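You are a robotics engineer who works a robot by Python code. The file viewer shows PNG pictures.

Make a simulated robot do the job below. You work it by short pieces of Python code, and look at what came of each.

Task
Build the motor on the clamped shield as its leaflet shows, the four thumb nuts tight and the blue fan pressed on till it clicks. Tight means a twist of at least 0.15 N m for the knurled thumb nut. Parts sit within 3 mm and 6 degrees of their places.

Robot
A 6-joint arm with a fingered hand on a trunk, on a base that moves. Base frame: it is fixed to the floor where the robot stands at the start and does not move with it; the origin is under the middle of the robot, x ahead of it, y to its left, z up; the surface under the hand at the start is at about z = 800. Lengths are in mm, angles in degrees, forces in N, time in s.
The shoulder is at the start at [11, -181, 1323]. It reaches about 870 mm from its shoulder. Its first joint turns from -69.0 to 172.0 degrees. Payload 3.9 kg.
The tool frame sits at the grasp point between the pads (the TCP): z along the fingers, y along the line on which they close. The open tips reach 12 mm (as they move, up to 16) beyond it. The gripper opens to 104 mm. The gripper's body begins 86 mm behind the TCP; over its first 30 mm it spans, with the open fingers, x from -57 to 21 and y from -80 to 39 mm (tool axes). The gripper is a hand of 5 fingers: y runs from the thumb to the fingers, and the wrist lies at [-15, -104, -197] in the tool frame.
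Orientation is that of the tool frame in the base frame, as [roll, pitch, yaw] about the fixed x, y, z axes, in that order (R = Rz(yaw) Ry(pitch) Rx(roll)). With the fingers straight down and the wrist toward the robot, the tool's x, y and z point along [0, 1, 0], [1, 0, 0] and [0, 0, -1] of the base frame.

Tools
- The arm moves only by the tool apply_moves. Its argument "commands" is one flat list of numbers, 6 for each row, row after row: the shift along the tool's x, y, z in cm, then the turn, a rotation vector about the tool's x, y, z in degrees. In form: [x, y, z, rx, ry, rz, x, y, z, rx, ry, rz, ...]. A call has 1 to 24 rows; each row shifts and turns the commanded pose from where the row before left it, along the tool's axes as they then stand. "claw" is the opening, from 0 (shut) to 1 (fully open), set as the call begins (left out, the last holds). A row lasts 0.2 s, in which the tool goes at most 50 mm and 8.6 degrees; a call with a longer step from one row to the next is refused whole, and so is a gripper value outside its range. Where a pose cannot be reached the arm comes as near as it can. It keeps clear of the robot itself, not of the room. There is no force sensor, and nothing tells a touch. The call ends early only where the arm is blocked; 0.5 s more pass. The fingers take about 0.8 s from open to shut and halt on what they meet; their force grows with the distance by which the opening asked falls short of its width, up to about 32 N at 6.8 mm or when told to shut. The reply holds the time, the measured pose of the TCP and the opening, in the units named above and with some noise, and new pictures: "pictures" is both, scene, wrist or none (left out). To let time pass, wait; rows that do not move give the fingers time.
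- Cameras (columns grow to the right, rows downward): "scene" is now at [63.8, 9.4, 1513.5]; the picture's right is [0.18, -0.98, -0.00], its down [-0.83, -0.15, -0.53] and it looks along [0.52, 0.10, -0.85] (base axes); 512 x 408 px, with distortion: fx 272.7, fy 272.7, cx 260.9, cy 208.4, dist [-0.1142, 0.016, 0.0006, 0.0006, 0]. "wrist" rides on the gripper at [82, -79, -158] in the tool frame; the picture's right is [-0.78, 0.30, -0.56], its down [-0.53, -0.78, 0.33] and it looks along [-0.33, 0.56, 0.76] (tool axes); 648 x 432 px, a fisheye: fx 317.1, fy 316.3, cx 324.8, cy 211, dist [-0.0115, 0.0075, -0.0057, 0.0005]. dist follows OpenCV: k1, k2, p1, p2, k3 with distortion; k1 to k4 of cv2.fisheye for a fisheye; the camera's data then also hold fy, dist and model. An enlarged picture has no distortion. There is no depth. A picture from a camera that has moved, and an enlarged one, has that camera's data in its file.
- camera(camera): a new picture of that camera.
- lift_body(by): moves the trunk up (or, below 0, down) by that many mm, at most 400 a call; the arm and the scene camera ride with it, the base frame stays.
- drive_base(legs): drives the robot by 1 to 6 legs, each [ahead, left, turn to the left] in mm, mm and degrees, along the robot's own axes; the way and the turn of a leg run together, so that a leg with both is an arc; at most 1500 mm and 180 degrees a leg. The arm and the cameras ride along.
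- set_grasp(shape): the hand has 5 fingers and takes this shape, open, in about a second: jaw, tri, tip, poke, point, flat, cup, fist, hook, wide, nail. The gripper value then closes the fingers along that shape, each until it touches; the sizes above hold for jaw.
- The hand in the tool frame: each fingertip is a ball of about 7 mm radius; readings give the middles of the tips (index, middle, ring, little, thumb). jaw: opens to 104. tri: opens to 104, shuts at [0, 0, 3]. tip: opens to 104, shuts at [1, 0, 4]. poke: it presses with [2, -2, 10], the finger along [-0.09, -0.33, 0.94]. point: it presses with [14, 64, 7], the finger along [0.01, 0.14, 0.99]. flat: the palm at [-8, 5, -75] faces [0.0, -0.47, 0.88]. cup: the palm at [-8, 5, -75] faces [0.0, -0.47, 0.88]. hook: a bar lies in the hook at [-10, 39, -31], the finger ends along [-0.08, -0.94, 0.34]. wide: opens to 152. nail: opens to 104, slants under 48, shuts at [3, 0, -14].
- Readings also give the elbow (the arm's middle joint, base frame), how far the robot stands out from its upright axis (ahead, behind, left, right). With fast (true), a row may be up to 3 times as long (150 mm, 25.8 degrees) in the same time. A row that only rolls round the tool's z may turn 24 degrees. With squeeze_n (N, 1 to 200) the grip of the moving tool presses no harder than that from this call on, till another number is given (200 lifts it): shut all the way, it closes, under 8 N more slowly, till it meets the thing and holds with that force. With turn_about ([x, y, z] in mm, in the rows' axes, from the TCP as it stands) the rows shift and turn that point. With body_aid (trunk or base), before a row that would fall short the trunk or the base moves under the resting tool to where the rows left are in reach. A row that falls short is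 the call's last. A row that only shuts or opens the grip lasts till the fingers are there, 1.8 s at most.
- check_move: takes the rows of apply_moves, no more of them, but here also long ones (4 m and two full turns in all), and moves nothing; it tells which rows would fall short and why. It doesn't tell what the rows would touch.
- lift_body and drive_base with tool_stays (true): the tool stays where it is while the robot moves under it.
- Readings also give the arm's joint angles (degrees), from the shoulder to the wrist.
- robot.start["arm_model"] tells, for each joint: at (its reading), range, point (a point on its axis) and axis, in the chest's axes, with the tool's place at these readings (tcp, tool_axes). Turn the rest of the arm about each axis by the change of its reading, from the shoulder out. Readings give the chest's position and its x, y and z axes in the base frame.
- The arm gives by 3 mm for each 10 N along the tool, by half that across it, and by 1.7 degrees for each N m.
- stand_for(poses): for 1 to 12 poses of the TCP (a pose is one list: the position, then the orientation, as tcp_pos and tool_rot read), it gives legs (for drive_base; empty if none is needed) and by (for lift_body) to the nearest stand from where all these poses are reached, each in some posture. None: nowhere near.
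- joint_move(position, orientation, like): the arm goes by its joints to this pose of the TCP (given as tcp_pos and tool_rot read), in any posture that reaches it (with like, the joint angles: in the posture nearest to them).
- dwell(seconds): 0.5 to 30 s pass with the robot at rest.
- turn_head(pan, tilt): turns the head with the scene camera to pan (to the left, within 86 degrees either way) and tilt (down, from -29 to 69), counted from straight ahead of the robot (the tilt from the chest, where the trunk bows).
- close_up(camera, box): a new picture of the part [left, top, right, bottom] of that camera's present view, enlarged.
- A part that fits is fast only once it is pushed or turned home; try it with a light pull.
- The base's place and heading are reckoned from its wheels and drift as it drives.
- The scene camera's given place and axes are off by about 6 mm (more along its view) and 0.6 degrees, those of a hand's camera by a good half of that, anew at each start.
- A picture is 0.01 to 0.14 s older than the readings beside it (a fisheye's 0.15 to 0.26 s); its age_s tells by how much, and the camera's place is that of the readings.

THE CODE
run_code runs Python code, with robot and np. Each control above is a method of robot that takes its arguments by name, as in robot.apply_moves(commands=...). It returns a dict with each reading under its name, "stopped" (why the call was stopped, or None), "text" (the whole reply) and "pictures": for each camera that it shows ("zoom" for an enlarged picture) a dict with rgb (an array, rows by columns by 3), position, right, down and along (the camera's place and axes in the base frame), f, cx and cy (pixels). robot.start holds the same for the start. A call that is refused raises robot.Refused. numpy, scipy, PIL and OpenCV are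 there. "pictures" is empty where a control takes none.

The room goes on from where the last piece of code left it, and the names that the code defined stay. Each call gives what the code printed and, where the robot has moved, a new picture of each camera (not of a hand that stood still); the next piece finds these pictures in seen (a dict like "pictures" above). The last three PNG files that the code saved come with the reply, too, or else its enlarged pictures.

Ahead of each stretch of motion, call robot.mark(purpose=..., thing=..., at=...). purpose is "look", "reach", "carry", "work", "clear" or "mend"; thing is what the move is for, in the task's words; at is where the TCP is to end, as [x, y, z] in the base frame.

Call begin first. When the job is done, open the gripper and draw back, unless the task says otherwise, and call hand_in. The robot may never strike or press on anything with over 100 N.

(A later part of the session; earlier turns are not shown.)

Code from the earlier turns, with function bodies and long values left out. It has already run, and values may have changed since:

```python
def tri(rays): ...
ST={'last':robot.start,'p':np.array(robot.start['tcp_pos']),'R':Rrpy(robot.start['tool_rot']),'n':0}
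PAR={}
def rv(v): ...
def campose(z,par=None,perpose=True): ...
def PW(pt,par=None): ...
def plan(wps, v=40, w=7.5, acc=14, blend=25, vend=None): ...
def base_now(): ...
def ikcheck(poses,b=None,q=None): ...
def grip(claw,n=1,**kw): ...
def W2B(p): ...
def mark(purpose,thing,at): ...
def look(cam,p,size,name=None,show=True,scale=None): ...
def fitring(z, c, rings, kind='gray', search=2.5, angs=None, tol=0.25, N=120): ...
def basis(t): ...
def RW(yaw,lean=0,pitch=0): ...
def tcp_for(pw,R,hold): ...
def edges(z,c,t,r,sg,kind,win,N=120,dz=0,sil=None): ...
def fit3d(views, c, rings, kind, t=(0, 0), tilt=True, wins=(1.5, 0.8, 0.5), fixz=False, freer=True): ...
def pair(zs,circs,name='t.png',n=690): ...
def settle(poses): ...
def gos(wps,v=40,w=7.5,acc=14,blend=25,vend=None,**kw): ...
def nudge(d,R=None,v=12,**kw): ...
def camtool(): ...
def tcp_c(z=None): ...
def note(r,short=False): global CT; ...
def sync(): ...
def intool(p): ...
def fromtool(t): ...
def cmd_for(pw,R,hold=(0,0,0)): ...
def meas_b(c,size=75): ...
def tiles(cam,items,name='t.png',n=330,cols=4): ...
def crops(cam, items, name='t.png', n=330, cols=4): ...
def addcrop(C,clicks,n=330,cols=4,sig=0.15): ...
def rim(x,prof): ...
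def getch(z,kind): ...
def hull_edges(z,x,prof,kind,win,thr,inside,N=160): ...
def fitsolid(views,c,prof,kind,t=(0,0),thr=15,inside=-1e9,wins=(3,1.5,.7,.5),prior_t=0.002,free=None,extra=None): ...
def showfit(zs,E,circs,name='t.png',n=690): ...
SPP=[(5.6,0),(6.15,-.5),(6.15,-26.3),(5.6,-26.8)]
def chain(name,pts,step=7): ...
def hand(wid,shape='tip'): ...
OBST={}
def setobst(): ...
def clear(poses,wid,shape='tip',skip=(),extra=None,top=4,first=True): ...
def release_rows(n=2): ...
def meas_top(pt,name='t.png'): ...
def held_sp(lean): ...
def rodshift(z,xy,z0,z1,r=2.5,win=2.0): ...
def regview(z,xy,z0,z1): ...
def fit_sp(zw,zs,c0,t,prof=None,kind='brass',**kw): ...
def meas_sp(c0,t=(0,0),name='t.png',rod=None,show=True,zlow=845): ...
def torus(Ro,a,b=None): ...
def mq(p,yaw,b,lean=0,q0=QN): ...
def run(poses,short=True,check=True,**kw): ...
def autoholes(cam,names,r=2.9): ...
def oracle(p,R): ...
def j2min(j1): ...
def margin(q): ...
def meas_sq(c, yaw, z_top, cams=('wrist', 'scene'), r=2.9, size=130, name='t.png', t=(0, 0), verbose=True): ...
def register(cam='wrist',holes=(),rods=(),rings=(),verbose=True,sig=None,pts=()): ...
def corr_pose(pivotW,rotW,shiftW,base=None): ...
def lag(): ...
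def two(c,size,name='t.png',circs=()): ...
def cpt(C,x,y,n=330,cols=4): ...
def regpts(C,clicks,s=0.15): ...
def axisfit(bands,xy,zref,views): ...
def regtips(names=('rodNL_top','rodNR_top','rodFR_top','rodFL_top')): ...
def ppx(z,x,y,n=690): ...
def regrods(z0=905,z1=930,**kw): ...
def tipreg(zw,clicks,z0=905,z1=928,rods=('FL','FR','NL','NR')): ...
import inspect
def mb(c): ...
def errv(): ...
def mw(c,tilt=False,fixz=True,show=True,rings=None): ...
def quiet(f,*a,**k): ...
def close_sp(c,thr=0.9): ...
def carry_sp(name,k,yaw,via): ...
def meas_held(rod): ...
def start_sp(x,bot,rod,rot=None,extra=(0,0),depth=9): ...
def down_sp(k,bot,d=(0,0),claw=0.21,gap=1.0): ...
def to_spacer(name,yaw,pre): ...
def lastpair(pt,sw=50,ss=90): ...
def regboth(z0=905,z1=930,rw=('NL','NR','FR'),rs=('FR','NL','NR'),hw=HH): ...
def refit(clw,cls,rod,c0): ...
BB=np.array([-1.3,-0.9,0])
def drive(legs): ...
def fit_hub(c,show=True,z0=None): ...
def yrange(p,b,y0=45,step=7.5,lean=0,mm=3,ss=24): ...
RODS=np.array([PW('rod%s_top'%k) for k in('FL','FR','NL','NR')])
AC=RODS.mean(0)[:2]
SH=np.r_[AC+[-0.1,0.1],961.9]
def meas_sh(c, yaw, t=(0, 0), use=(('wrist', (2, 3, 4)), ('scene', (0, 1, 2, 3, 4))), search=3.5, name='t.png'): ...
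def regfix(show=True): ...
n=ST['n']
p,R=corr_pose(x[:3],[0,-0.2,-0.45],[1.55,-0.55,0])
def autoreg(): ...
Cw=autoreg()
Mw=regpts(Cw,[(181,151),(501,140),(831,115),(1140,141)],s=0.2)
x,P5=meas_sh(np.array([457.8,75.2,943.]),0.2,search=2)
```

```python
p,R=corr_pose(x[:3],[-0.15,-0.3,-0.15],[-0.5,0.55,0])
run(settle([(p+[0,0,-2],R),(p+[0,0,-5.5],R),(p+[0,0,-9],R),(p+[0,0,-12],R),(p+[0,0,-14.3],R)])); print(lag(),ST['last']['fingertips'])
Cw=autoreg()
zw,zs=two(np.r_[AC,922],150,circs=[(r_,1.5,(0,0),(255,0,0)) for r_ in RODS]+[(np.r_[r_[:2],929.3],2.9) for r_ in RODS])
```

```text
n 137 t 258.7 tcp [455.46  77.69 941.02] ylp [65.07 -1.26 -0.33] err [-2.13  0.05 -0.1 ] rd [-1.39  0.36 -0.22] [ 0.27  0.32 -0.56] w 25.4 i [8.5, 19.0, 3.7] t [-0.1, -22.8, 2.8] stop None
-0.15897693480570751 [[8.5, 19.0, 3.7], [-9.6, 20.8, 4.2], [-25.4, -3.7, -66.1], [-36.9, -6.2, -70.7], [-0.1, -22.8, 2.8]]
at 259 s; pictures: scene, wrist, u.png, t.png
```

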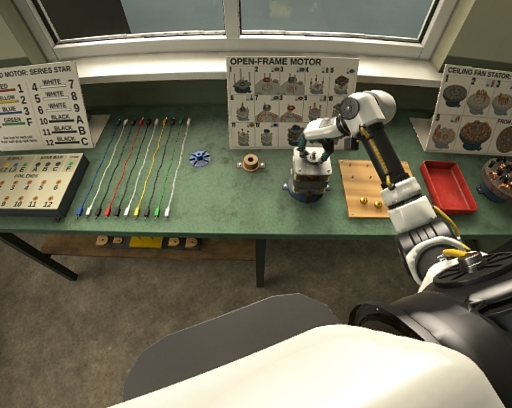

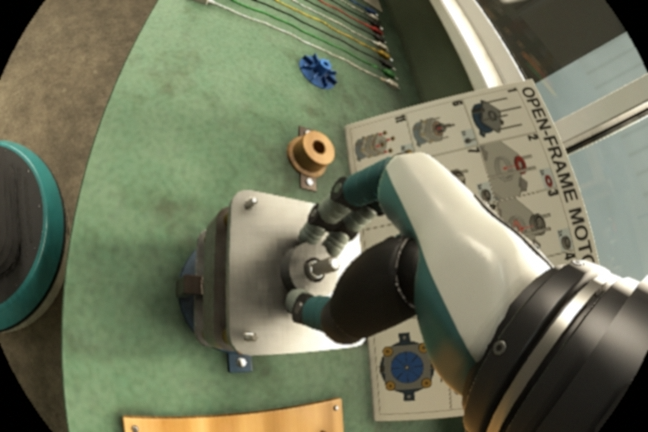

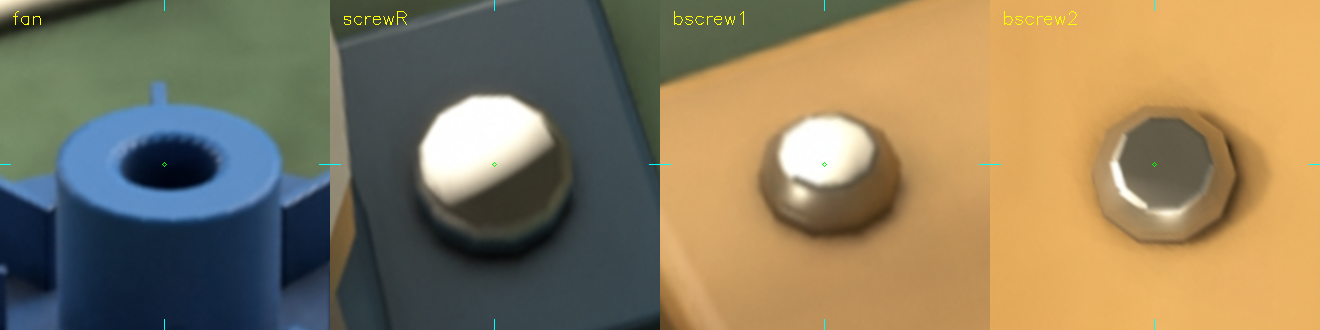

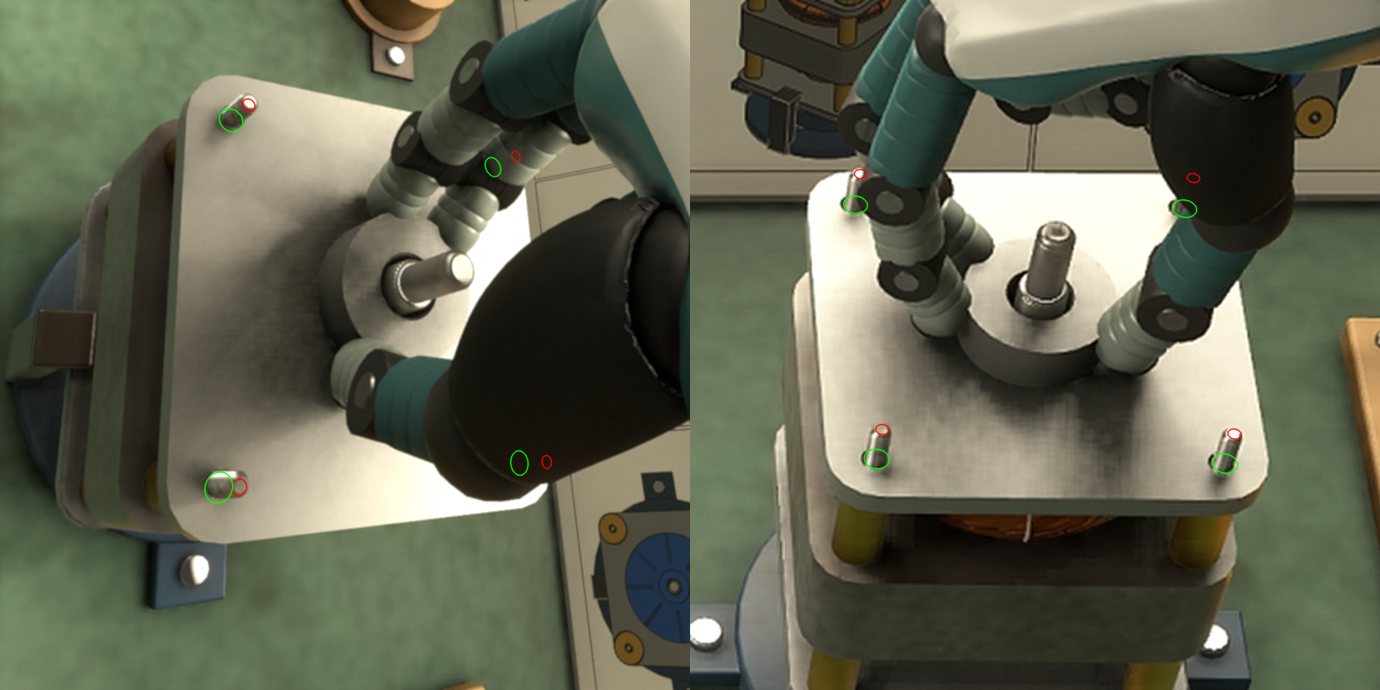

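```python
ST['p']=ST['p']+[-2.0,-0.2,0.0]; ST['R']=rv([0.1,0.3,-0.4])@ST['R']
p0=ST['p'].copy(); e=p0+[-16,-45,44]; mark('clear','top shield',e)
grip(0.44)
for k in ['brgU','winding','spUFL','spUFR','spUNL','spUNR']: OBST.pop(k)
OBST['topplate']=(*AC,66,929.3); OBST['hub']=(*AC,17.5,941.5); OBST['shaft']=(*AC,4.75,962)
ps=settle(plan([(p0+[0,0,40],None),(e,RW(70))],v=26,acc=10,vend=12,blend=[12,0])); print(ikcheck(ps)); clear(ps,44,'tri',first=False)
run(ps); note(robot.set_grasp(shape='tip'))
Cw=crops('wrist',[('rod%s_top'%k,8) for k in('FL','FR','NL','NR')]+[('fan',16),('screwR',10),('bscrew1',8),('bscrew2',8)],'u.png')
zw,zs=two(np.r_[AC,922],150,circs=[(np.r_[r_[:2],929.3],2.9) for r_ in RODS])
```

```text
n 138 t 260.3 tcp [455.52  77.67 941.36] ylp [65.07 -1.28 -0.33] err [-0.07  0.22  0.24] rd [0.61 0.46 0.18] [ 0.16 -0.   -0.16] w 45.2 i [7.9, 29.5, 4.0] t [-0.1, -30.6, 2.8] stop None
{'margin': np.float64(32.3), 'sing': 63, 'err': np.float64(0.0), 'dq': np.float64(6.4), 'q': array([ 15.,  50.,   0.,  96.,  76., -81., -41.])}
clear [('hub', (9.3, 'thumb', 0.0)), ('shaft', (10.3, 'index', 0.54)), ('topplate', (16.9, 'index', 0.0)), ('rodFL', (18.6, 'middle', 0.0))]
n 139 t 262.0 tcp [439.48  31.96 984.24] ylp [69.98  0.15  0.06] err [-0.12 -0.48 -0.88] rd [-0.89 -1.04  0.88] [-0.01  0.16  0.02] w 45.6 i [7.9, 29.5, 4.0] t [-0.1, -30.6, 2.8] stop None
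n 140 t 262.9 tcp [439.26  31.95 983.75] ylp [69.97  0.15  0.06] err [-0.33 -0.5  -1.37] rd [-1.59 -0.54  0.38] [-0.    0.16  0.02] w 94.0 i [-0.2, 55.3, 2.1] t [0.4, -58.9, 0.8] stop None
   q [15.6, 48.5, 0.0, 97.8, 74.3, -82.1, -39.1] tips [[-9.0, -2.8, -43.5], [-24.8, -6.6, -56.8], [-36.2, -7.4, -62.7]] base [-137.2, 230.2, 21.7] chest [-160.1, 209.5, 1324.3]
at 263 s; pictures: scene, wrist, u.png, t.png
```

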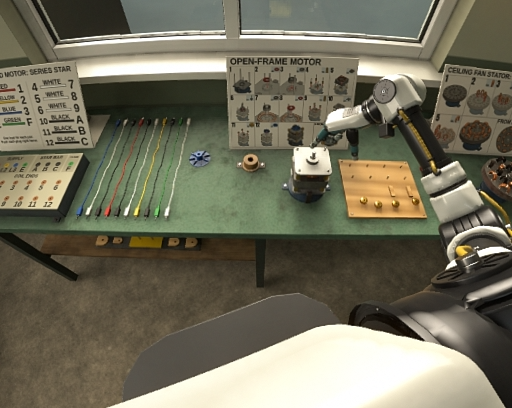

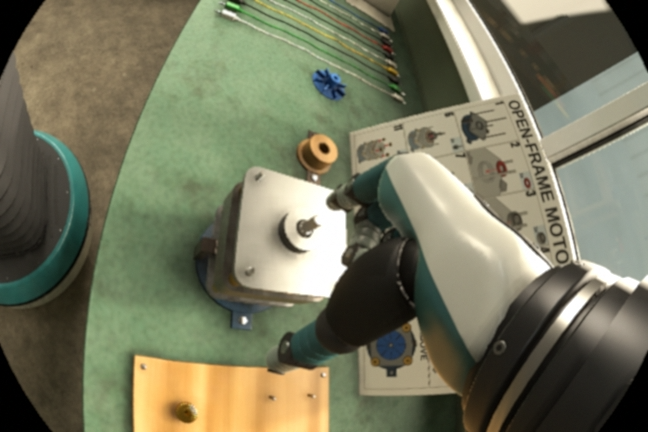

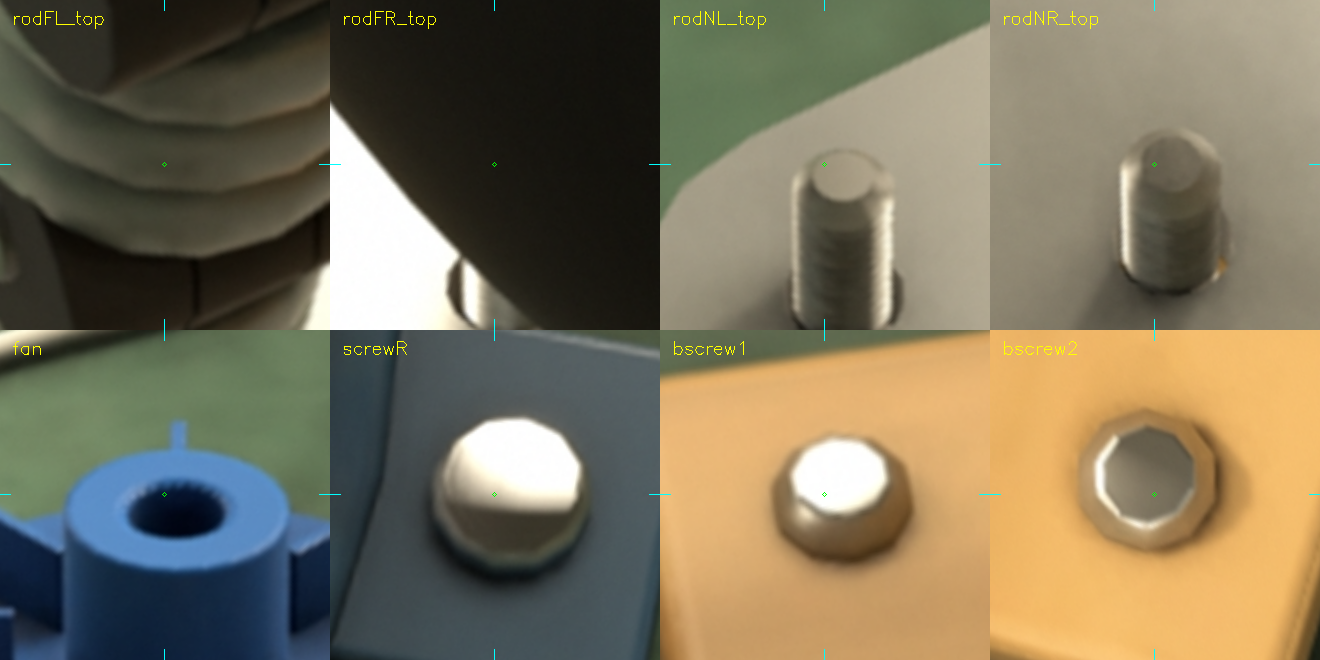

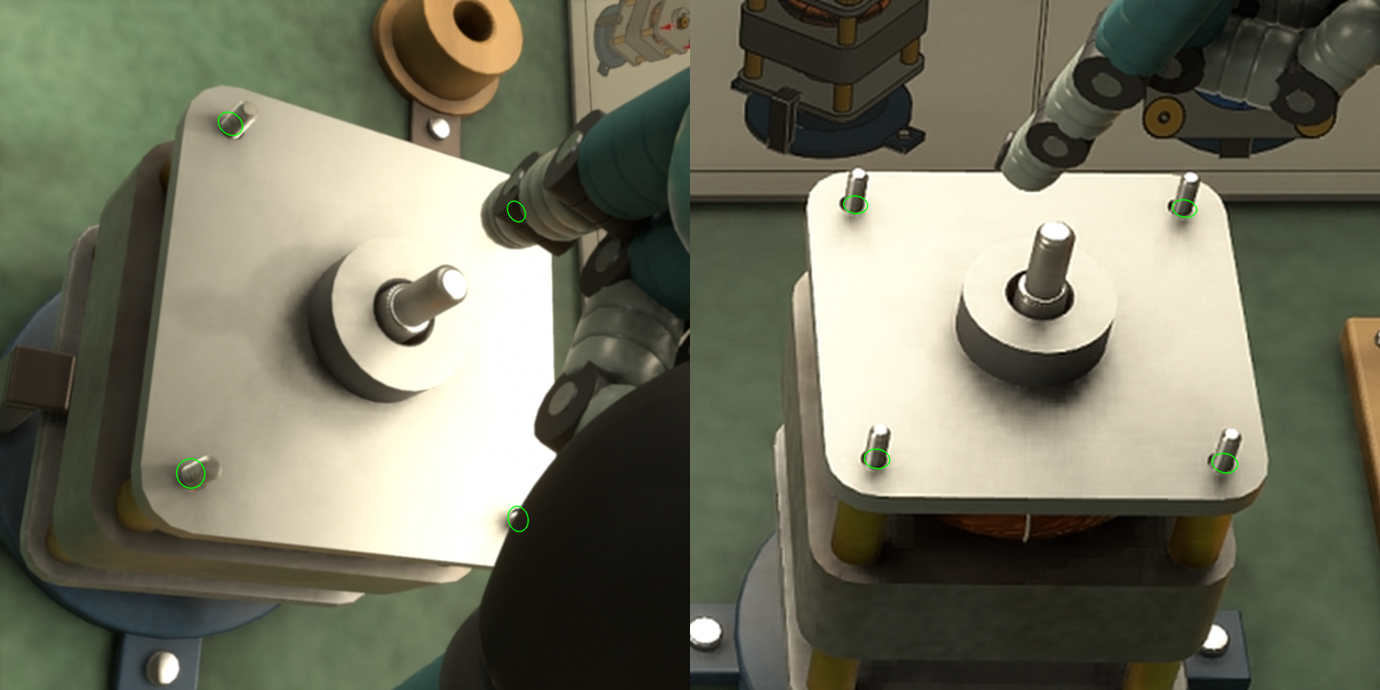

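```python
n=ST['n']; PAR['p:scene:%d'%n]=PAR['p:scene:134'].copy()
Mw=regpts(Cw,[(843,176),(1169,164),(177,508),(512,486),(839,475),(1145,477)],s=0.2)
register('wrist',(),[],pts=Mw,sig=[1.2,1.2,1.2,.15,.15,.15])
c=np.r_[AC,941.5]; zw=look('wrist',c,60,show=False); zs=look('scene',c,80,show=False)
print(fit3d([zw,zs],c,[(7.7,1),(17.5,0)],'log',tilt=False,wins=(2,1,.6)))
pair([zw,zs],[(c,7.7),(c,17.5),(SH,3.3,(0,0),(255,0,0)),(np.r_[AC,944],5.3,(0,0),(255,0,0))])
b=base_now()
for k in('n1','n2','n3','n4'):
    p=PW(k); print(k,p,[(yw,int(mq(W2B(p),yw,b)),int(mq(W2B(p+[0,0,70]),yw,b))) for yw in (0,20,40,60,80,100)])
for r_ in RODS: print(yrange(W2B(r_+[0,0,6]),b,step=5,y0=20))
C=crops('scene',[(np.r_[RODS[2][:2],922],14),(np.r_[RODS[3][:2],922],14),('n1',16),('n4',16)],'u.png')
```

```text
reg wrist [-0.54  0.37  0.41  0.16  0.1   0.02] res [-0.1  -0.6   0.17  0.19  0.14 -0.04 -0.07 -0.27 -0.74  0.07  0.48  0.55]
(array([458.12,  75.5 , 940.96]), array([-0.  , -0.01]), array([ 7.93, 18.09]), 0.56)
n1 [397.19 -97.23 823.97] [(0, 28, 11), (20, 20, 4), (40, 19, 8), (60, 22, 14), (80, 17, 17), (100, 9, 16)]
n2 [ 383.22 -140.29  823.97] [(0, 20, -99), (20, 13, -99), (40, 15, -1), (60, 18, 9), (80, 14, 14), (100, 4, 13)]
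n3 [ 386.83 -197.43  823.97] [(0, 13, -99), (20, 9, -99), (40, 16, 0), (60, 11, 10), (80, -99, 9), (100, -99, 0)]
n4 [ 396.47 -267.06  823.97] [(0, 8, -99), (20, 12, -1), (40, 4, 7), (60, -99, 1), (80, -99, -99), (100, -99, -99)]
(-115, 110)
(-120, 105)
(-80, 110)
(-75, 115)
at 263 s; pictures: t.png, u.png
```

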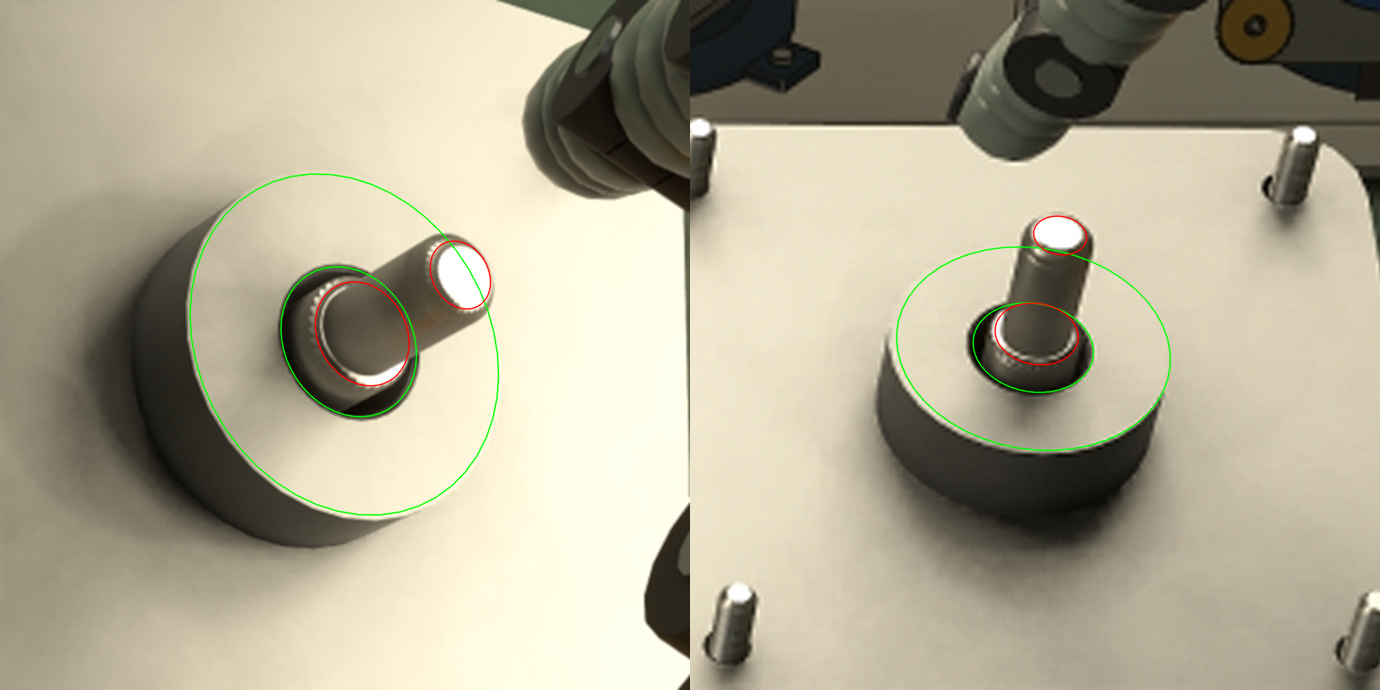

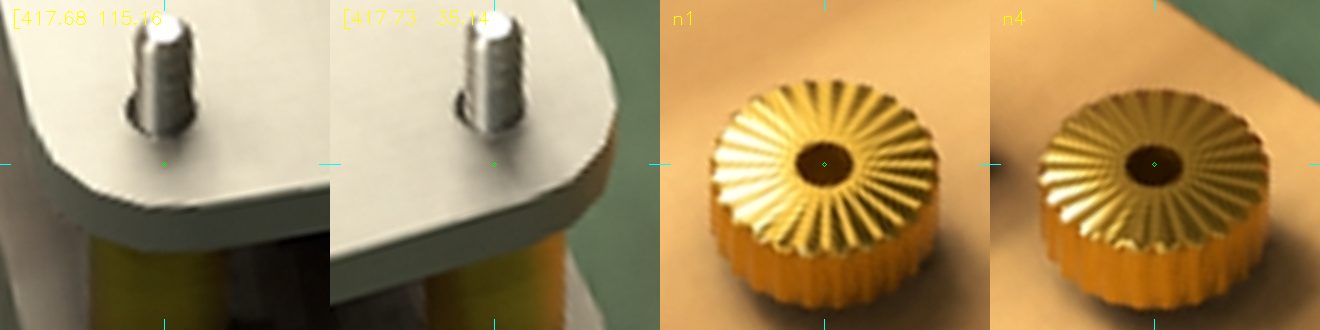

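```python
PINN=np.array([0.3,-0.8,3.5])
def to_nut(name,yaw,pre,zt=823.6):
    p=PW(name); R=RW(yaw); tgt=cmd_for([p[0],p[1],zt-3.5],R,PINN)-BB
    ps=settle(plan(pre+[(tgt+[0,0,42],R),(tgt,R)],v=42,acc=12,vend=6,blend=[14]*(len(pre)-1)+[45]*(len(pre)>0)+[24,0]))
    print(ikcheck(ps),len(ps)); clear(ps,34,'tip',first=False,skip=('board',)); return tgt,ps
BB=np.array([0,0,0.])
tgt,ps=to_nut('n1',85,[(cmd_for([412,-70,965],RW(80)),RW(80))],zt=825)
mark('reach','knurled thumb nut',tgt); run(ps,claw=0.34)
def fit_nut(c,fixz=True,size=60):
    zw=look('wrist',c,size,show=False);zs=look('scene',c,85,show=False); out=[]
    for z in(zw,zs):
        try: a=fitring(z,c,[(2.75,1)],'log',search=3.5)
        except Exception: a=(np.array(c),0,0)
        out.append(a[0]); print(z['cam'],a,'tool',intool(a[0]))
    pair([zw,zs],[(out[0],2.75),(out[0],11.2),(out[1],2.75,(0,0),(255,0,0))]); return zw,zs,out
zw,zs,out=fit_nut(PW('n1'))
```

```text
{'margin': np.float64(33.8), 'sing': 47, 'err': np.float64(0.0), 'dq': np.float64(8.8), 'q': array([ 13.,  48.,   0.,  61.,  84., -81., -90.])} 13
clear [('n2', (-0.2, 'thumb', 0.96)), ('n1', (5.2, 'thumb', 0.93)), ('shaft', (29.2, 'index', 0.0)), ('rodNR', (34.8, 'index', 0.09))]
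n 141 t 265.9 tcp [395.49 -95.34 825.77] ylp [85.08  0.05 -0.21] err [ 0.27 -0.35  0.57] rd [-1.22 -1.11 -0.2 ] [0.21 0.03 0.12] w 34.7 i [-0.1, 25.7, 3.9] t [-0.2, -26.2, 2.6] stop None
wrist (array([398.78, -96.54, 823.97]), array([2.9]), 0.7666666666666667) tool [-1.12  0.36  1.8 ]
scene (array([397.24, -96.96, 823.97]), array([2.78]), 1.0) tool [ 0.37 -0.19  1.8 ]
at 266 s; pictures: scene, wrist, t.png
```

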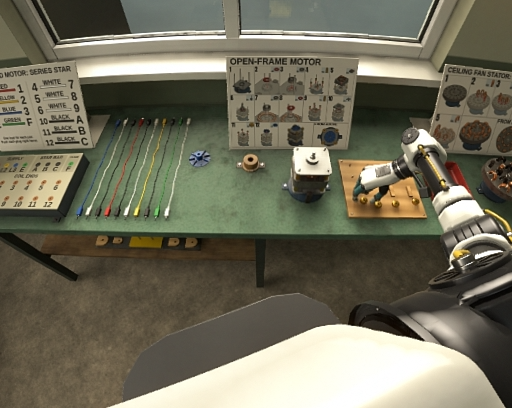

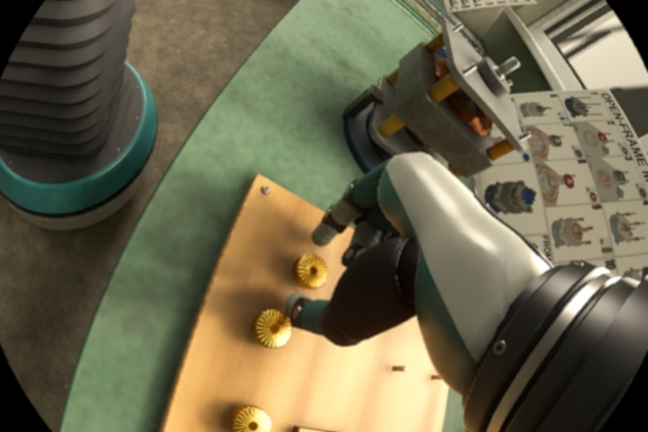

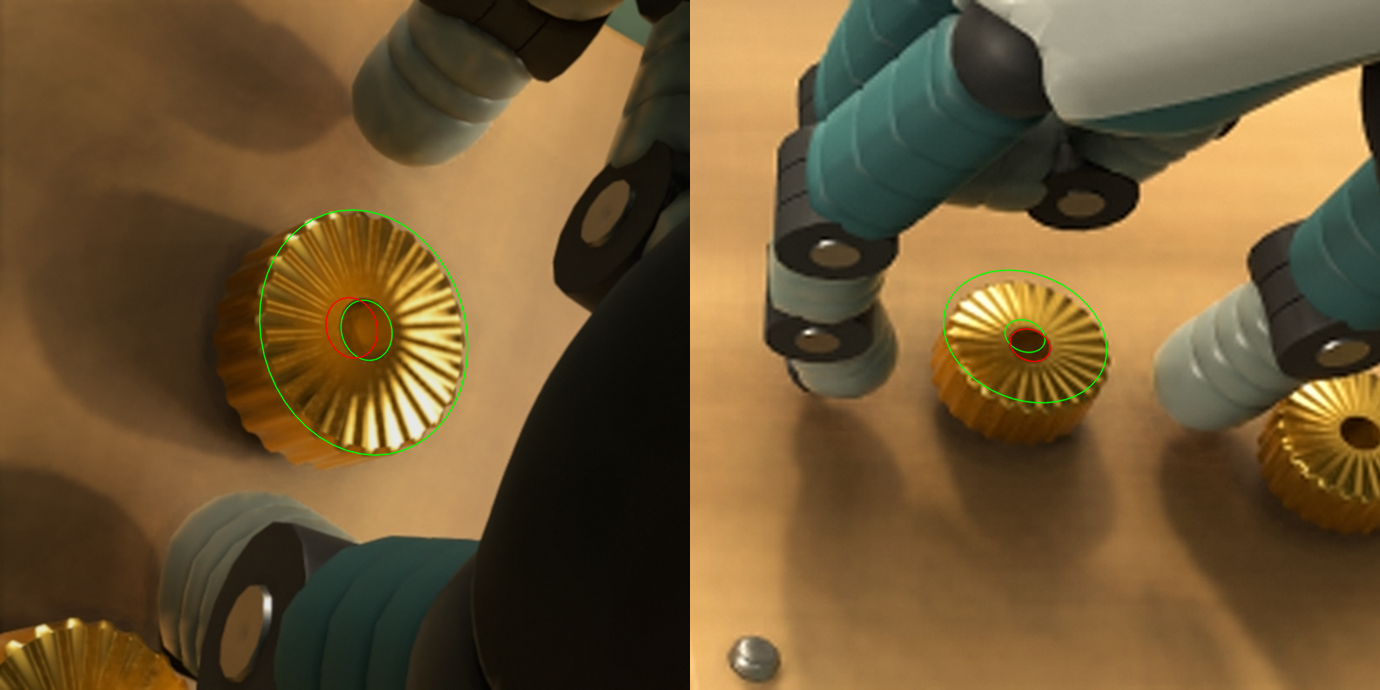

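```python
z1=look('wrist',np.r_[AC-[0,25],912],125,show=False); z2=look('wrist',PW('n2'),50,show=False)
pair([z1,z2],[(PW('n2'),2.75),(PW('n2')-[0,0,8],11.2),(PW('n2')-[0,0,12.3],6,(0,0),(255,0,0))])
z=look('scene',PW('n2'),80,show=False); print(fitring(z,PW('n2'),[(2.75,1)],'log',search=3),PW('n2'))
```

```text
(array([ 383.21, -140.14,  823.97]), array([2.75]), 0.9833333333333333) [ 383.22 -140.29  823.97]
at 266 s; pictures: t.png
```

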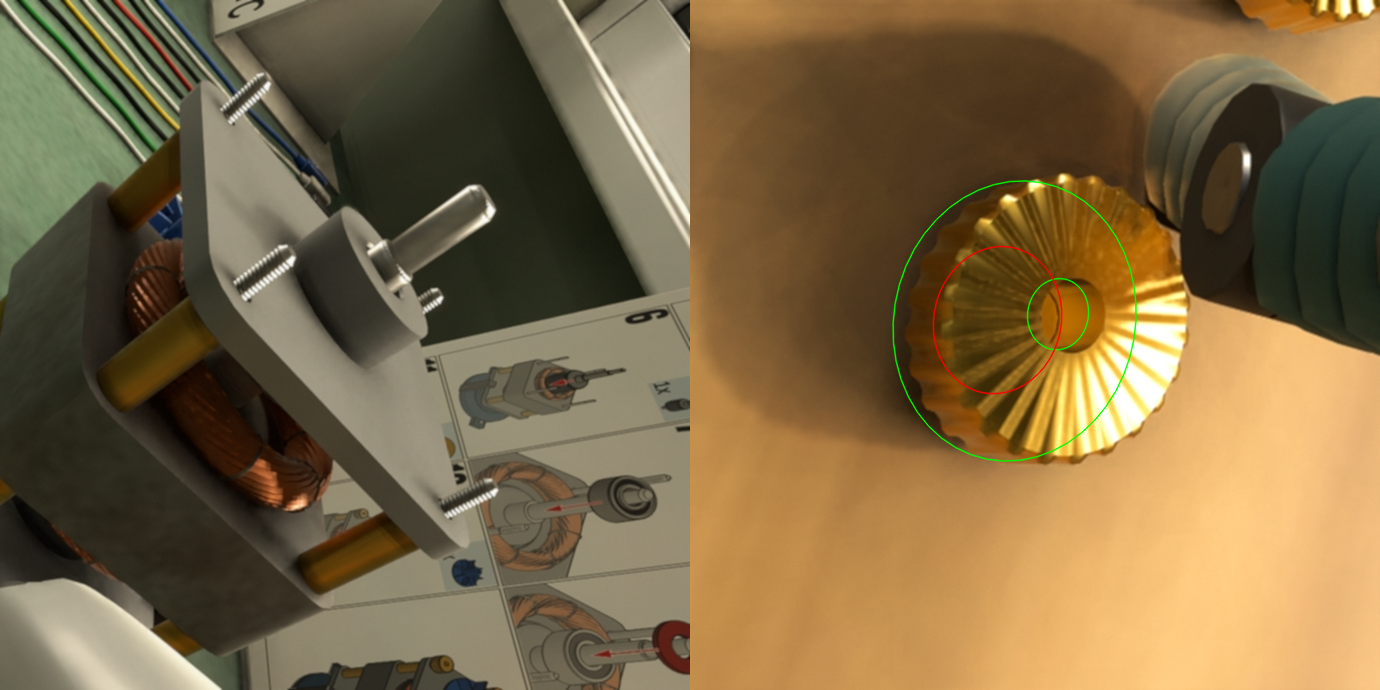

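```python
run([(ST['p']+[0.7,0.3,-1.8],ST['R'])],check=False,claw=0.29); grip(0,squeeze_n=8)
zw,zs,out=fit_nut(PW('n1'))
```

```text
n 142 t 266.6 tcp [395.18 -93.97 821.43] ylp [85.18  0.11 -0.18] err [-0.73  0.72 -1.97] rd [-1.62  0.29 -2.  ] [0.18 0.09 0.22] w 30.5 i [0.4, 20.6, 4.0] t [0.1, -21.7, 3.5] stop None
n 143 t 268.0 tcp [395.32 -94.26 821.52] ylp [85.17  0.09 -0.15] err [-0.6   0.43 -1.88] rd [-1.52 -0.01 -1.8 ] [0.16 0.08 0.22] w 16.6 i [0.9, 16.0, 4.0] t [-0.9, -15.7, 2.7] stop None
wrist (array([398.3 , -95.07, 823.97]), array([2.89]), 0.7833333333333333) tool [-0.78  0.73 -2.45]
scene (array([397.84, -95.11, 823.97]), array([2.77]), 1.0) tool [-0.32  0.66 -2.45]
at 268 s; pictures: scene, wrist, t.png
```

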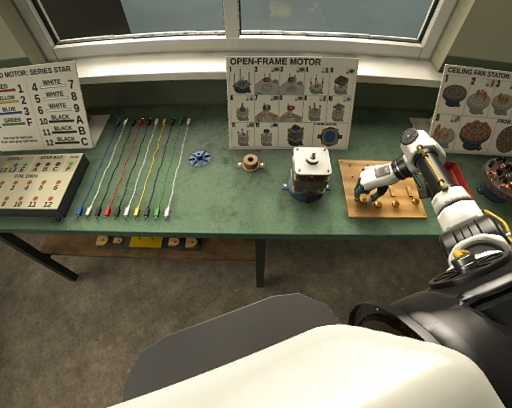

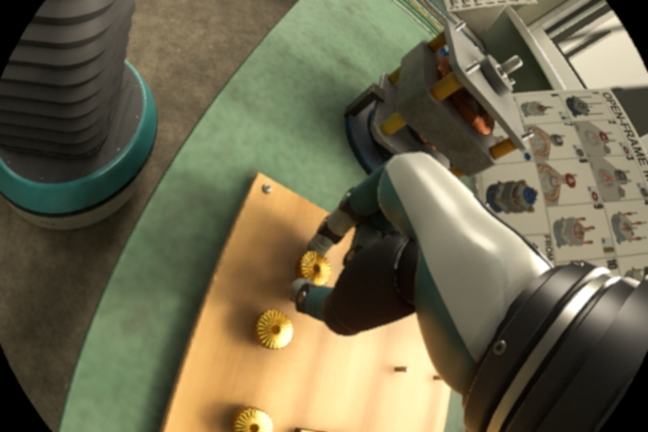

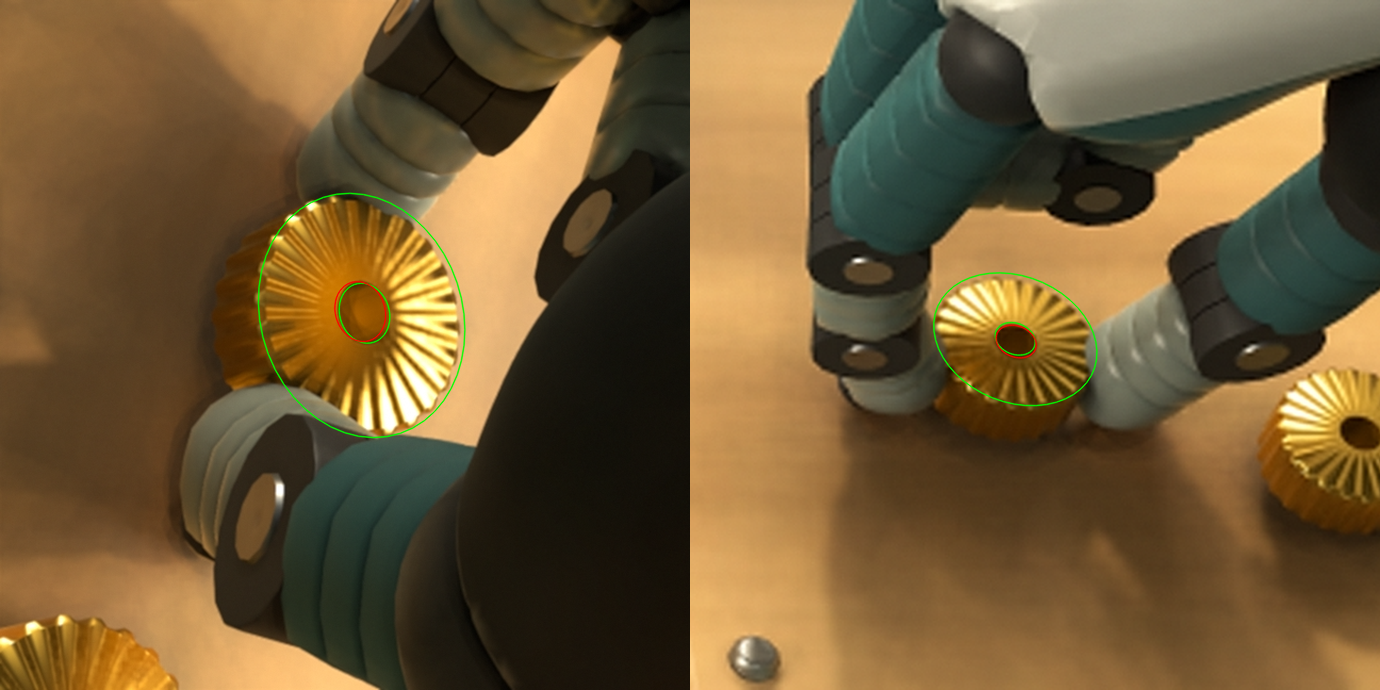

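```python
HN=np.array([-0.4,0.4,-2.4])
def held_nut(h): return np.array([[h[0]+7*np.cos(a),h[1]+7*np.sin(a),h[2]+4,4.2] for a in np.arange(8)*np.pi/4]+[[h[0],h[1],h[2]+7,5.3]])
rod=RODS[3]; R=RW(105); tgt=cmd_for(rod+[0,0,12.3+5],R,HN); p0=ST['p']
mark('carry','knurled thumb nut',tgt-[0,0,6])
ps=settle(plan([(p0+[0,0,45],None),(cmd_for([405,-50,962],RW(96)),RW(96)),(tgt+[-3,-14,13],R),(tgt,R)],v=40,acc=9,vend=8,blend=[22,40,10,0]))
print(ikcheck(ps),len(ps)); cl=clear(ps[2:],22,'tip',skip=('n1',),extra=held_nut(HN),first=False); assert cl>3
run(ps); OBST.pop('n1')
n=ST['n']; PAR['p:scene:%d'%n]=PAR['p:scene:134'].copy()
Cw=crops('wrist',[('rodNL_top',8),(SH,10),('screwL',10),('screwR',10),('bscrew2',8),('fan',16),('rscrew',10),('rodFL_top',8)],'u.png')
zw,zs=two(rod+[0,0,8],70,circs=[(fromtool(HN),2.75),(rod,1.5,(0,0),(255,0,0)),(rod-[0,0,10.6],2.9,(0,0),(255,0,0))])
```

```text
{'margin': np.float64(11.0), 'sing': 48, 'err': np.float64(0.0), 'dq': np.float64(5.6), 'q': array([  25.,   41.,    0.,   83.,   78., -104.,  -77.])} 12
clear [('rodNR', (5.0, 'held', 0.97)), ('topplate', (14.5, 'index', 0.94)), ('shaft', (23.2, 'ring', 0.97)), ('hub', (27.8, 'index', 0.97))]
n 144 t 270.5 tcp [415.52  36.27 953.42] ylp [105.14   0.16   0.01] err [ 0.3   0.16 -1.29] rd [0.19 0.59 0.2 ] [-0.05  0.16  0.18] w 16.5 i [0.9, 16.0, 4.0] t [0.8, -17.1, 2.7] stop None
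at 271 s; pictures: scene, wrist, u.png, t.png
```

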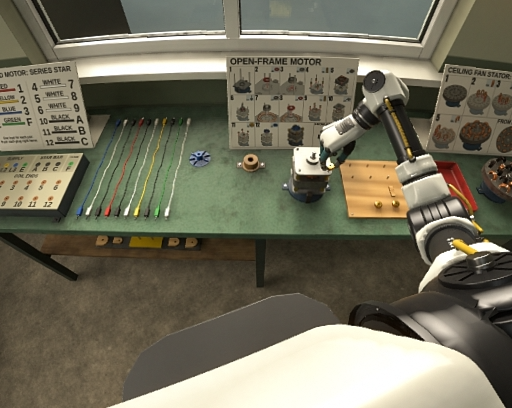

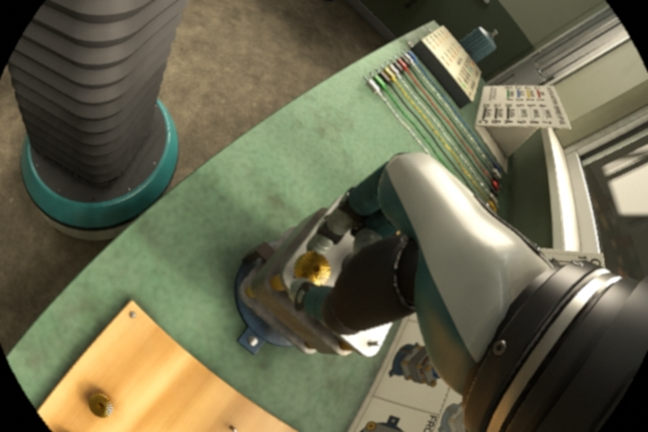

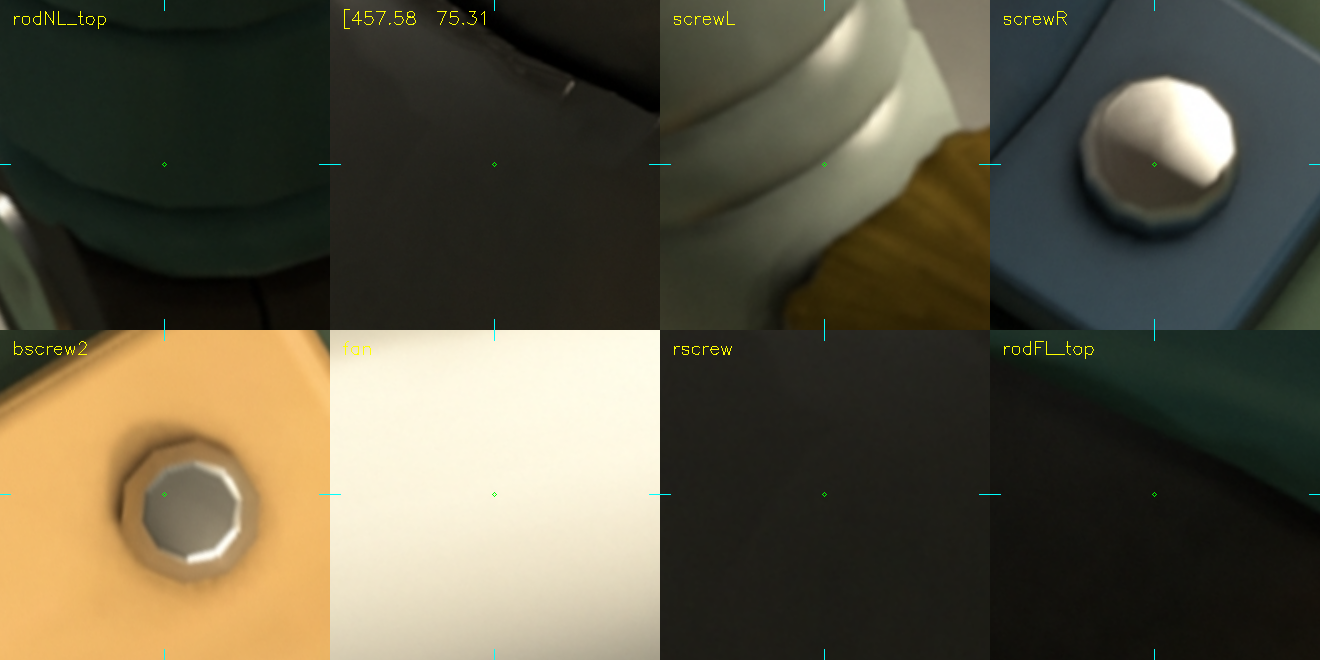

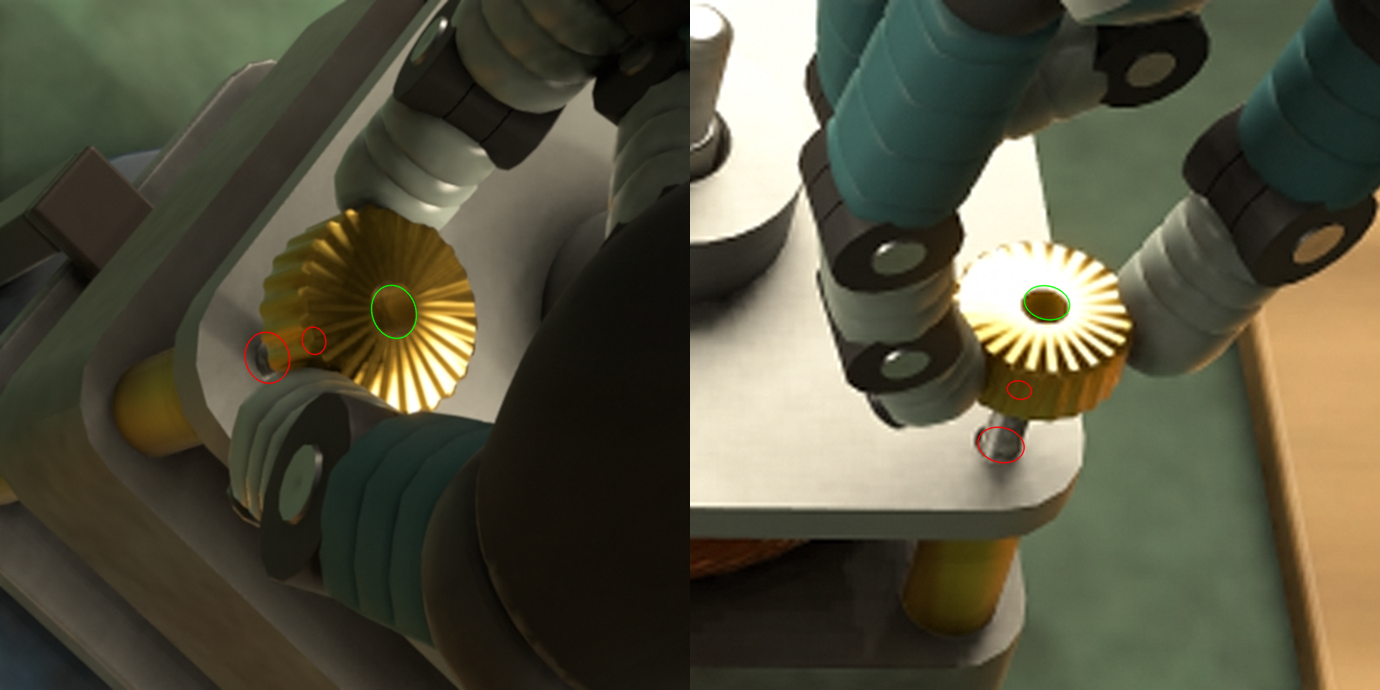

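```python
print(SPP); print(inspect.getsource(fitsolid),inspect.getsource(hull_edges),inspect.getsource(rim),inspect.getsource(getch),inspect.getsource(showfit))
Cw2=crops('wrist',[('rodFR_top',8),('n2',14),(np.r_[rod[:2],929],8)],'u.png')
```

```text
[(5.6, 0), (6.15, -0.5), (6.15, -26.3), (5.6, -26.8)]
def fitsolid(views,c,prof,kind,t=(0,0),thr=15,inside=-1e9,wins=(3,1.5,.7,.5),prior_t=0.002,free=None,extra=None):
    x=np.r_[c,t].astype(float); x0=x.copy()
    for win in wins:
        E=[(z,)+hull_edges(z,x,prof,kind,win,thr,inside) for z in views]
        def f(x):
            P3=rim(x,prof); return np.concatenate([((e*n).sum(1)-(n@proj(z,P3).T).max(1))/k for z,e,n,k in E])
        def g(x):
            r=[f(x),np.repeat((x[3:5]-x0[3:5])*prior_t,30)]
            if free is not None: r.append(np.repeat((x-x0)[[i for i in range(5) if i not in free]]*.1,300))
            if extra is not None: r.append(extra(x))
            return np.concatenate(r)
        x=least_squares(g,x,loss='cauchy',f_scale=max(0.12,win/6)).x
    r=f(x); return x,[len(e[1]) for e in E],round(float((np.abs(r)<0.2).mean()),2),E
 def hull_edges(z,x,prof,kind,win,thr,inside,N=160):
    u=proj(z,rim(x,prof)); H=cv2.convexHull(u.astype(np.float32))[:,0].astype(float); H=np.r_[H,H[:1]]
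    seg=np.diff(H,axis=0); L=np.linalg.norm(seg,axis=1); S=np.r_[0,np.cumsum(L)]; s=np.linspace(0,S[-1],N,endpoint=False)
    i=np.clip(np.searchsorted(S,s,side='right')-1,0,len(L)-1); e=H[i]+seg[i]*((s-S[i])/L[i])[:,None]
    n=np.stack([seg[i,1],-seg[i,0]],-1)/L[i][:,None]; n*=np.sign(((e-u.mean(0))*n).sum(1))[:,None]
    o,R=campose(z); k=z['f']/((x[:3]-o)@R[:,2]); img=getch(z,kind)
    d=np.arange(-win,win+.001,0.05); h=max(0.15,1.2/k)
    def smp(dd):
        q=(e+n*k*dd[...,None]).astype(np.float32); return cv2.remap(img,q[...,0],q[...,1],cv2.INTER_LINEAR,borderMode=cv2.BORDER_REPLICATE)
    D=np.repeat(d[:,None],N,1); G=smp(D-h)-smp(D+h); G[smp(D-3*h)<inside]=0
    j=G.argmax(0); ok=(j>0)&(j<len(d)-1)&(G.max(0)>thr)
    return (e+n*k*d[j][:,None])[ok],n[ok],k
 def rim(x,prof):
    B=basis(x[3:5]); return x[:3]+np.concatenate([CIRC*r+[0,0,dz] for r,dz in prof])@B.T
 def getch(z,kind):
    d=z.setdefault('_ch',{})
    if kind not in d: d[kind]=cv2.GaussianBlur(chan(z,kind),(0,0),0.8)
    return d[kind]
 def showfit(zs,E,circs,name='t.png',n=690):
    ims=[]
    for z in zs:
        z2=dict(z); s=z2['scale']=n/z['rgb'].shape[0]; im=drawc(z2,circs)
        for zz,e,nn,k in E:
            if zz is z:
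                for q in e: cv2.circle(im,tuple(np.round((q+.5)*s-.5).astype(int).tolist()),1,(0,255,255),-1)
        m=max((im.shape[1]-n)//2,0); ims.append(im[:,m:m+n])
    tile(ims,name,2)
at 271 s; pictures: u.png
```

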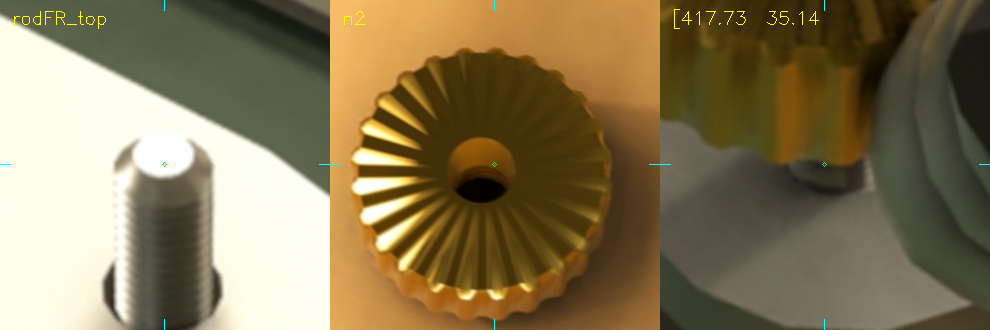

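```python
Mw=regpts(Cw2,[(163,154),(482,170)],s=0.15)+regpts(Cw,[(1159,148),(191,511)],s=0.2)
register('wrist',(),[],pts=Mw,sig=[1.2,1.2,1.2,.12,.12,.12])
NUTP=[(10.4,0),(10.85,-0.4),(10.85,-7.7),(10.4,-8.1)]
def meas_nut(c0,rod,clicks=None,t=(0,0),show=True):
    zw=look('wrist',c0-[0,0,6],55,show=False);zs=look('scene',c0-[0,0,6],75,show=False); rays=[]
    for i,z in enumerate((zw,zs)):
        if clicks and clicks[i]: rays.append(ppx(z,*clicks[i])); continue
        a=fitring(z,c0,[(2.78,1)],'log',search=2.5); print('  ',z['cam'],a); o=campose(z)[0]; rays.append((o,(a[0]-o)/np.linalg.norm(a[0]-o)))
    c,e=tri(rays)
    x,nn,q,E=fitsolid([zw,zs],c,NUTP,'brass',t=t,thr=10,inside=40,wins=(1.5,1,.8),extra=lambda x:np.repeat(x[:3]-c,60))
    bot=x[:3]-12.3*basis(x[3:5])[:,2]; print('hole',c,e,'fit',x,nn,q,'tool',intool(c),'foot-rod',bot-rod)
    if show: showfit([zw,zs],E,[(x[:3],2.78,x[3:5]),(x[:3],10.8,x[3:5]),(x[:3]-8*basis(x[3:5])[:,2],10.8,x[3:5]),(rod,1.5,(0,0),(255,0,0)),(rod-[0,0,10.6],2.9,(0,0),(255,0,0))],'t.png')
    return x,bot
x,bot=meas_nut(fromtool(HN),rod)
```

```text
reg wrist [-0.87 -0.72  0.58  0.05  0.11  0.03] res [ 0.1   0.39  0.51  0.24  0.   -0.43 -1.33 -0.49]
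   wrist (array([417.1 ,  35.14, 955.82]), array([2.77]), 0.575)
   scene (array([417.21,  35.56, 955.82]), array([2.67]), 0.9916666666666667)
hole [417.33  35.42 955.5 ] [0.13, 0.13] fit [417.29  35.42 955.48  -2.81   0.52] [125, 86] 0.43 tool [ 0.06  0.65 -2.08] foot-rod [-0.55 -0.32  3.6 ]
at 271 s; pictures: t.png
```

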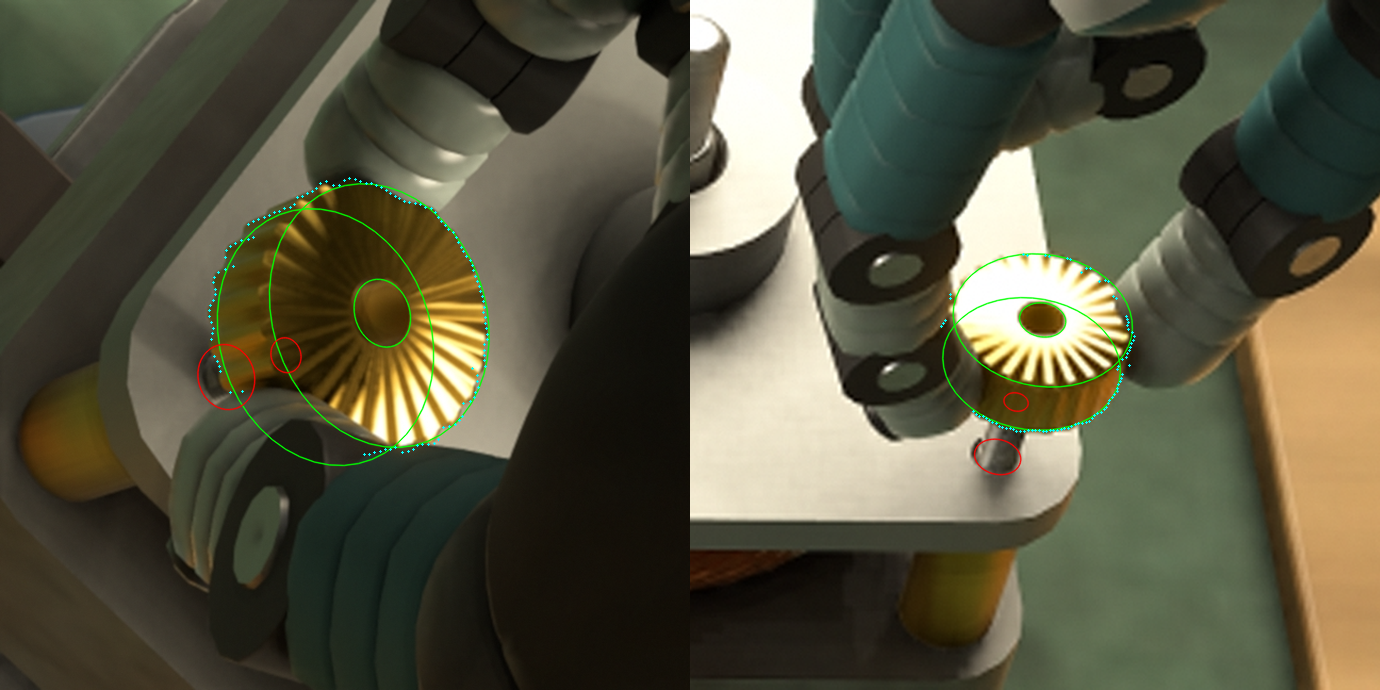

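```python
p=ST['p']+[0.45,0.0,0]
run(settle([(p+[0,0,-2],ST['R']),(p+[0,0,-4.5],ST['R']),(p+[0,0,-6.8],ST['R'])])); print(lag(),ST['last']['fingertips'])
def scene_nut(rod,z0,show=True,name='t.png'):
    # height of a nut's top from the scene view, taking it to sit on the rod's axis
    PAR['p:scene:%d'%ST['n']]=PAR['p:scene:134'].copy()
    c0=np.r_[rod[:2],z0]; zs=look('scene',c0-[0,0,5],75,show=False); a=fitring(zs,c0,[(2.75,1)],'log',search=3)
    o=campose(zs)[0]; d=a[0]-o; s=((rod[:2]-o[:2])@d[:2])/(d[:2]@d[:2]); q=o+s*d
    print('nut top z %.2f side %.2f r %.2f q %.2f'%(q[2],np.cross(np.r_[d[:2],0]/np.linalg.norm(d[:2]),np.r_[q[:2]-rod[:2],0])[2],a[1][0],a[2]))
    if show:
        zw=look('wrist',c0-[0,0,5],55,show=False); pair([zw,zs],[(q,2.75),(q,10.8),(rod-[0,0,10.6],2.9,(0,0),(255,0,0))],name)
    return q[2]
zn=scene_nut(rod,950)
```

```text
n 145 t 271.6 tcp [415.36  36.36 947.74] ylp [105.17   0.18  -0.1 ] err [-0.3   0.25 -0.16] rd [-0.06 -1.01 -0.  ] [0.05 0.2  0.21] w 16.5 i [0.9, 16.0, 4.0] t [0.8, -17.1, 2.7] stop None
-0.08148774728306307 [[0.9, 16.0, 4.0], [-9.0, -2.6, -59.2], [-24.4, -5.2, -65.4], [-37.0, -6.3, -70.1], [0.8, -17.1, 2.7]]
nut top z 949.48 side 0.84 r 2.69 q 1.00
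at 272 s; pictures: scene, wrist, t.png
```

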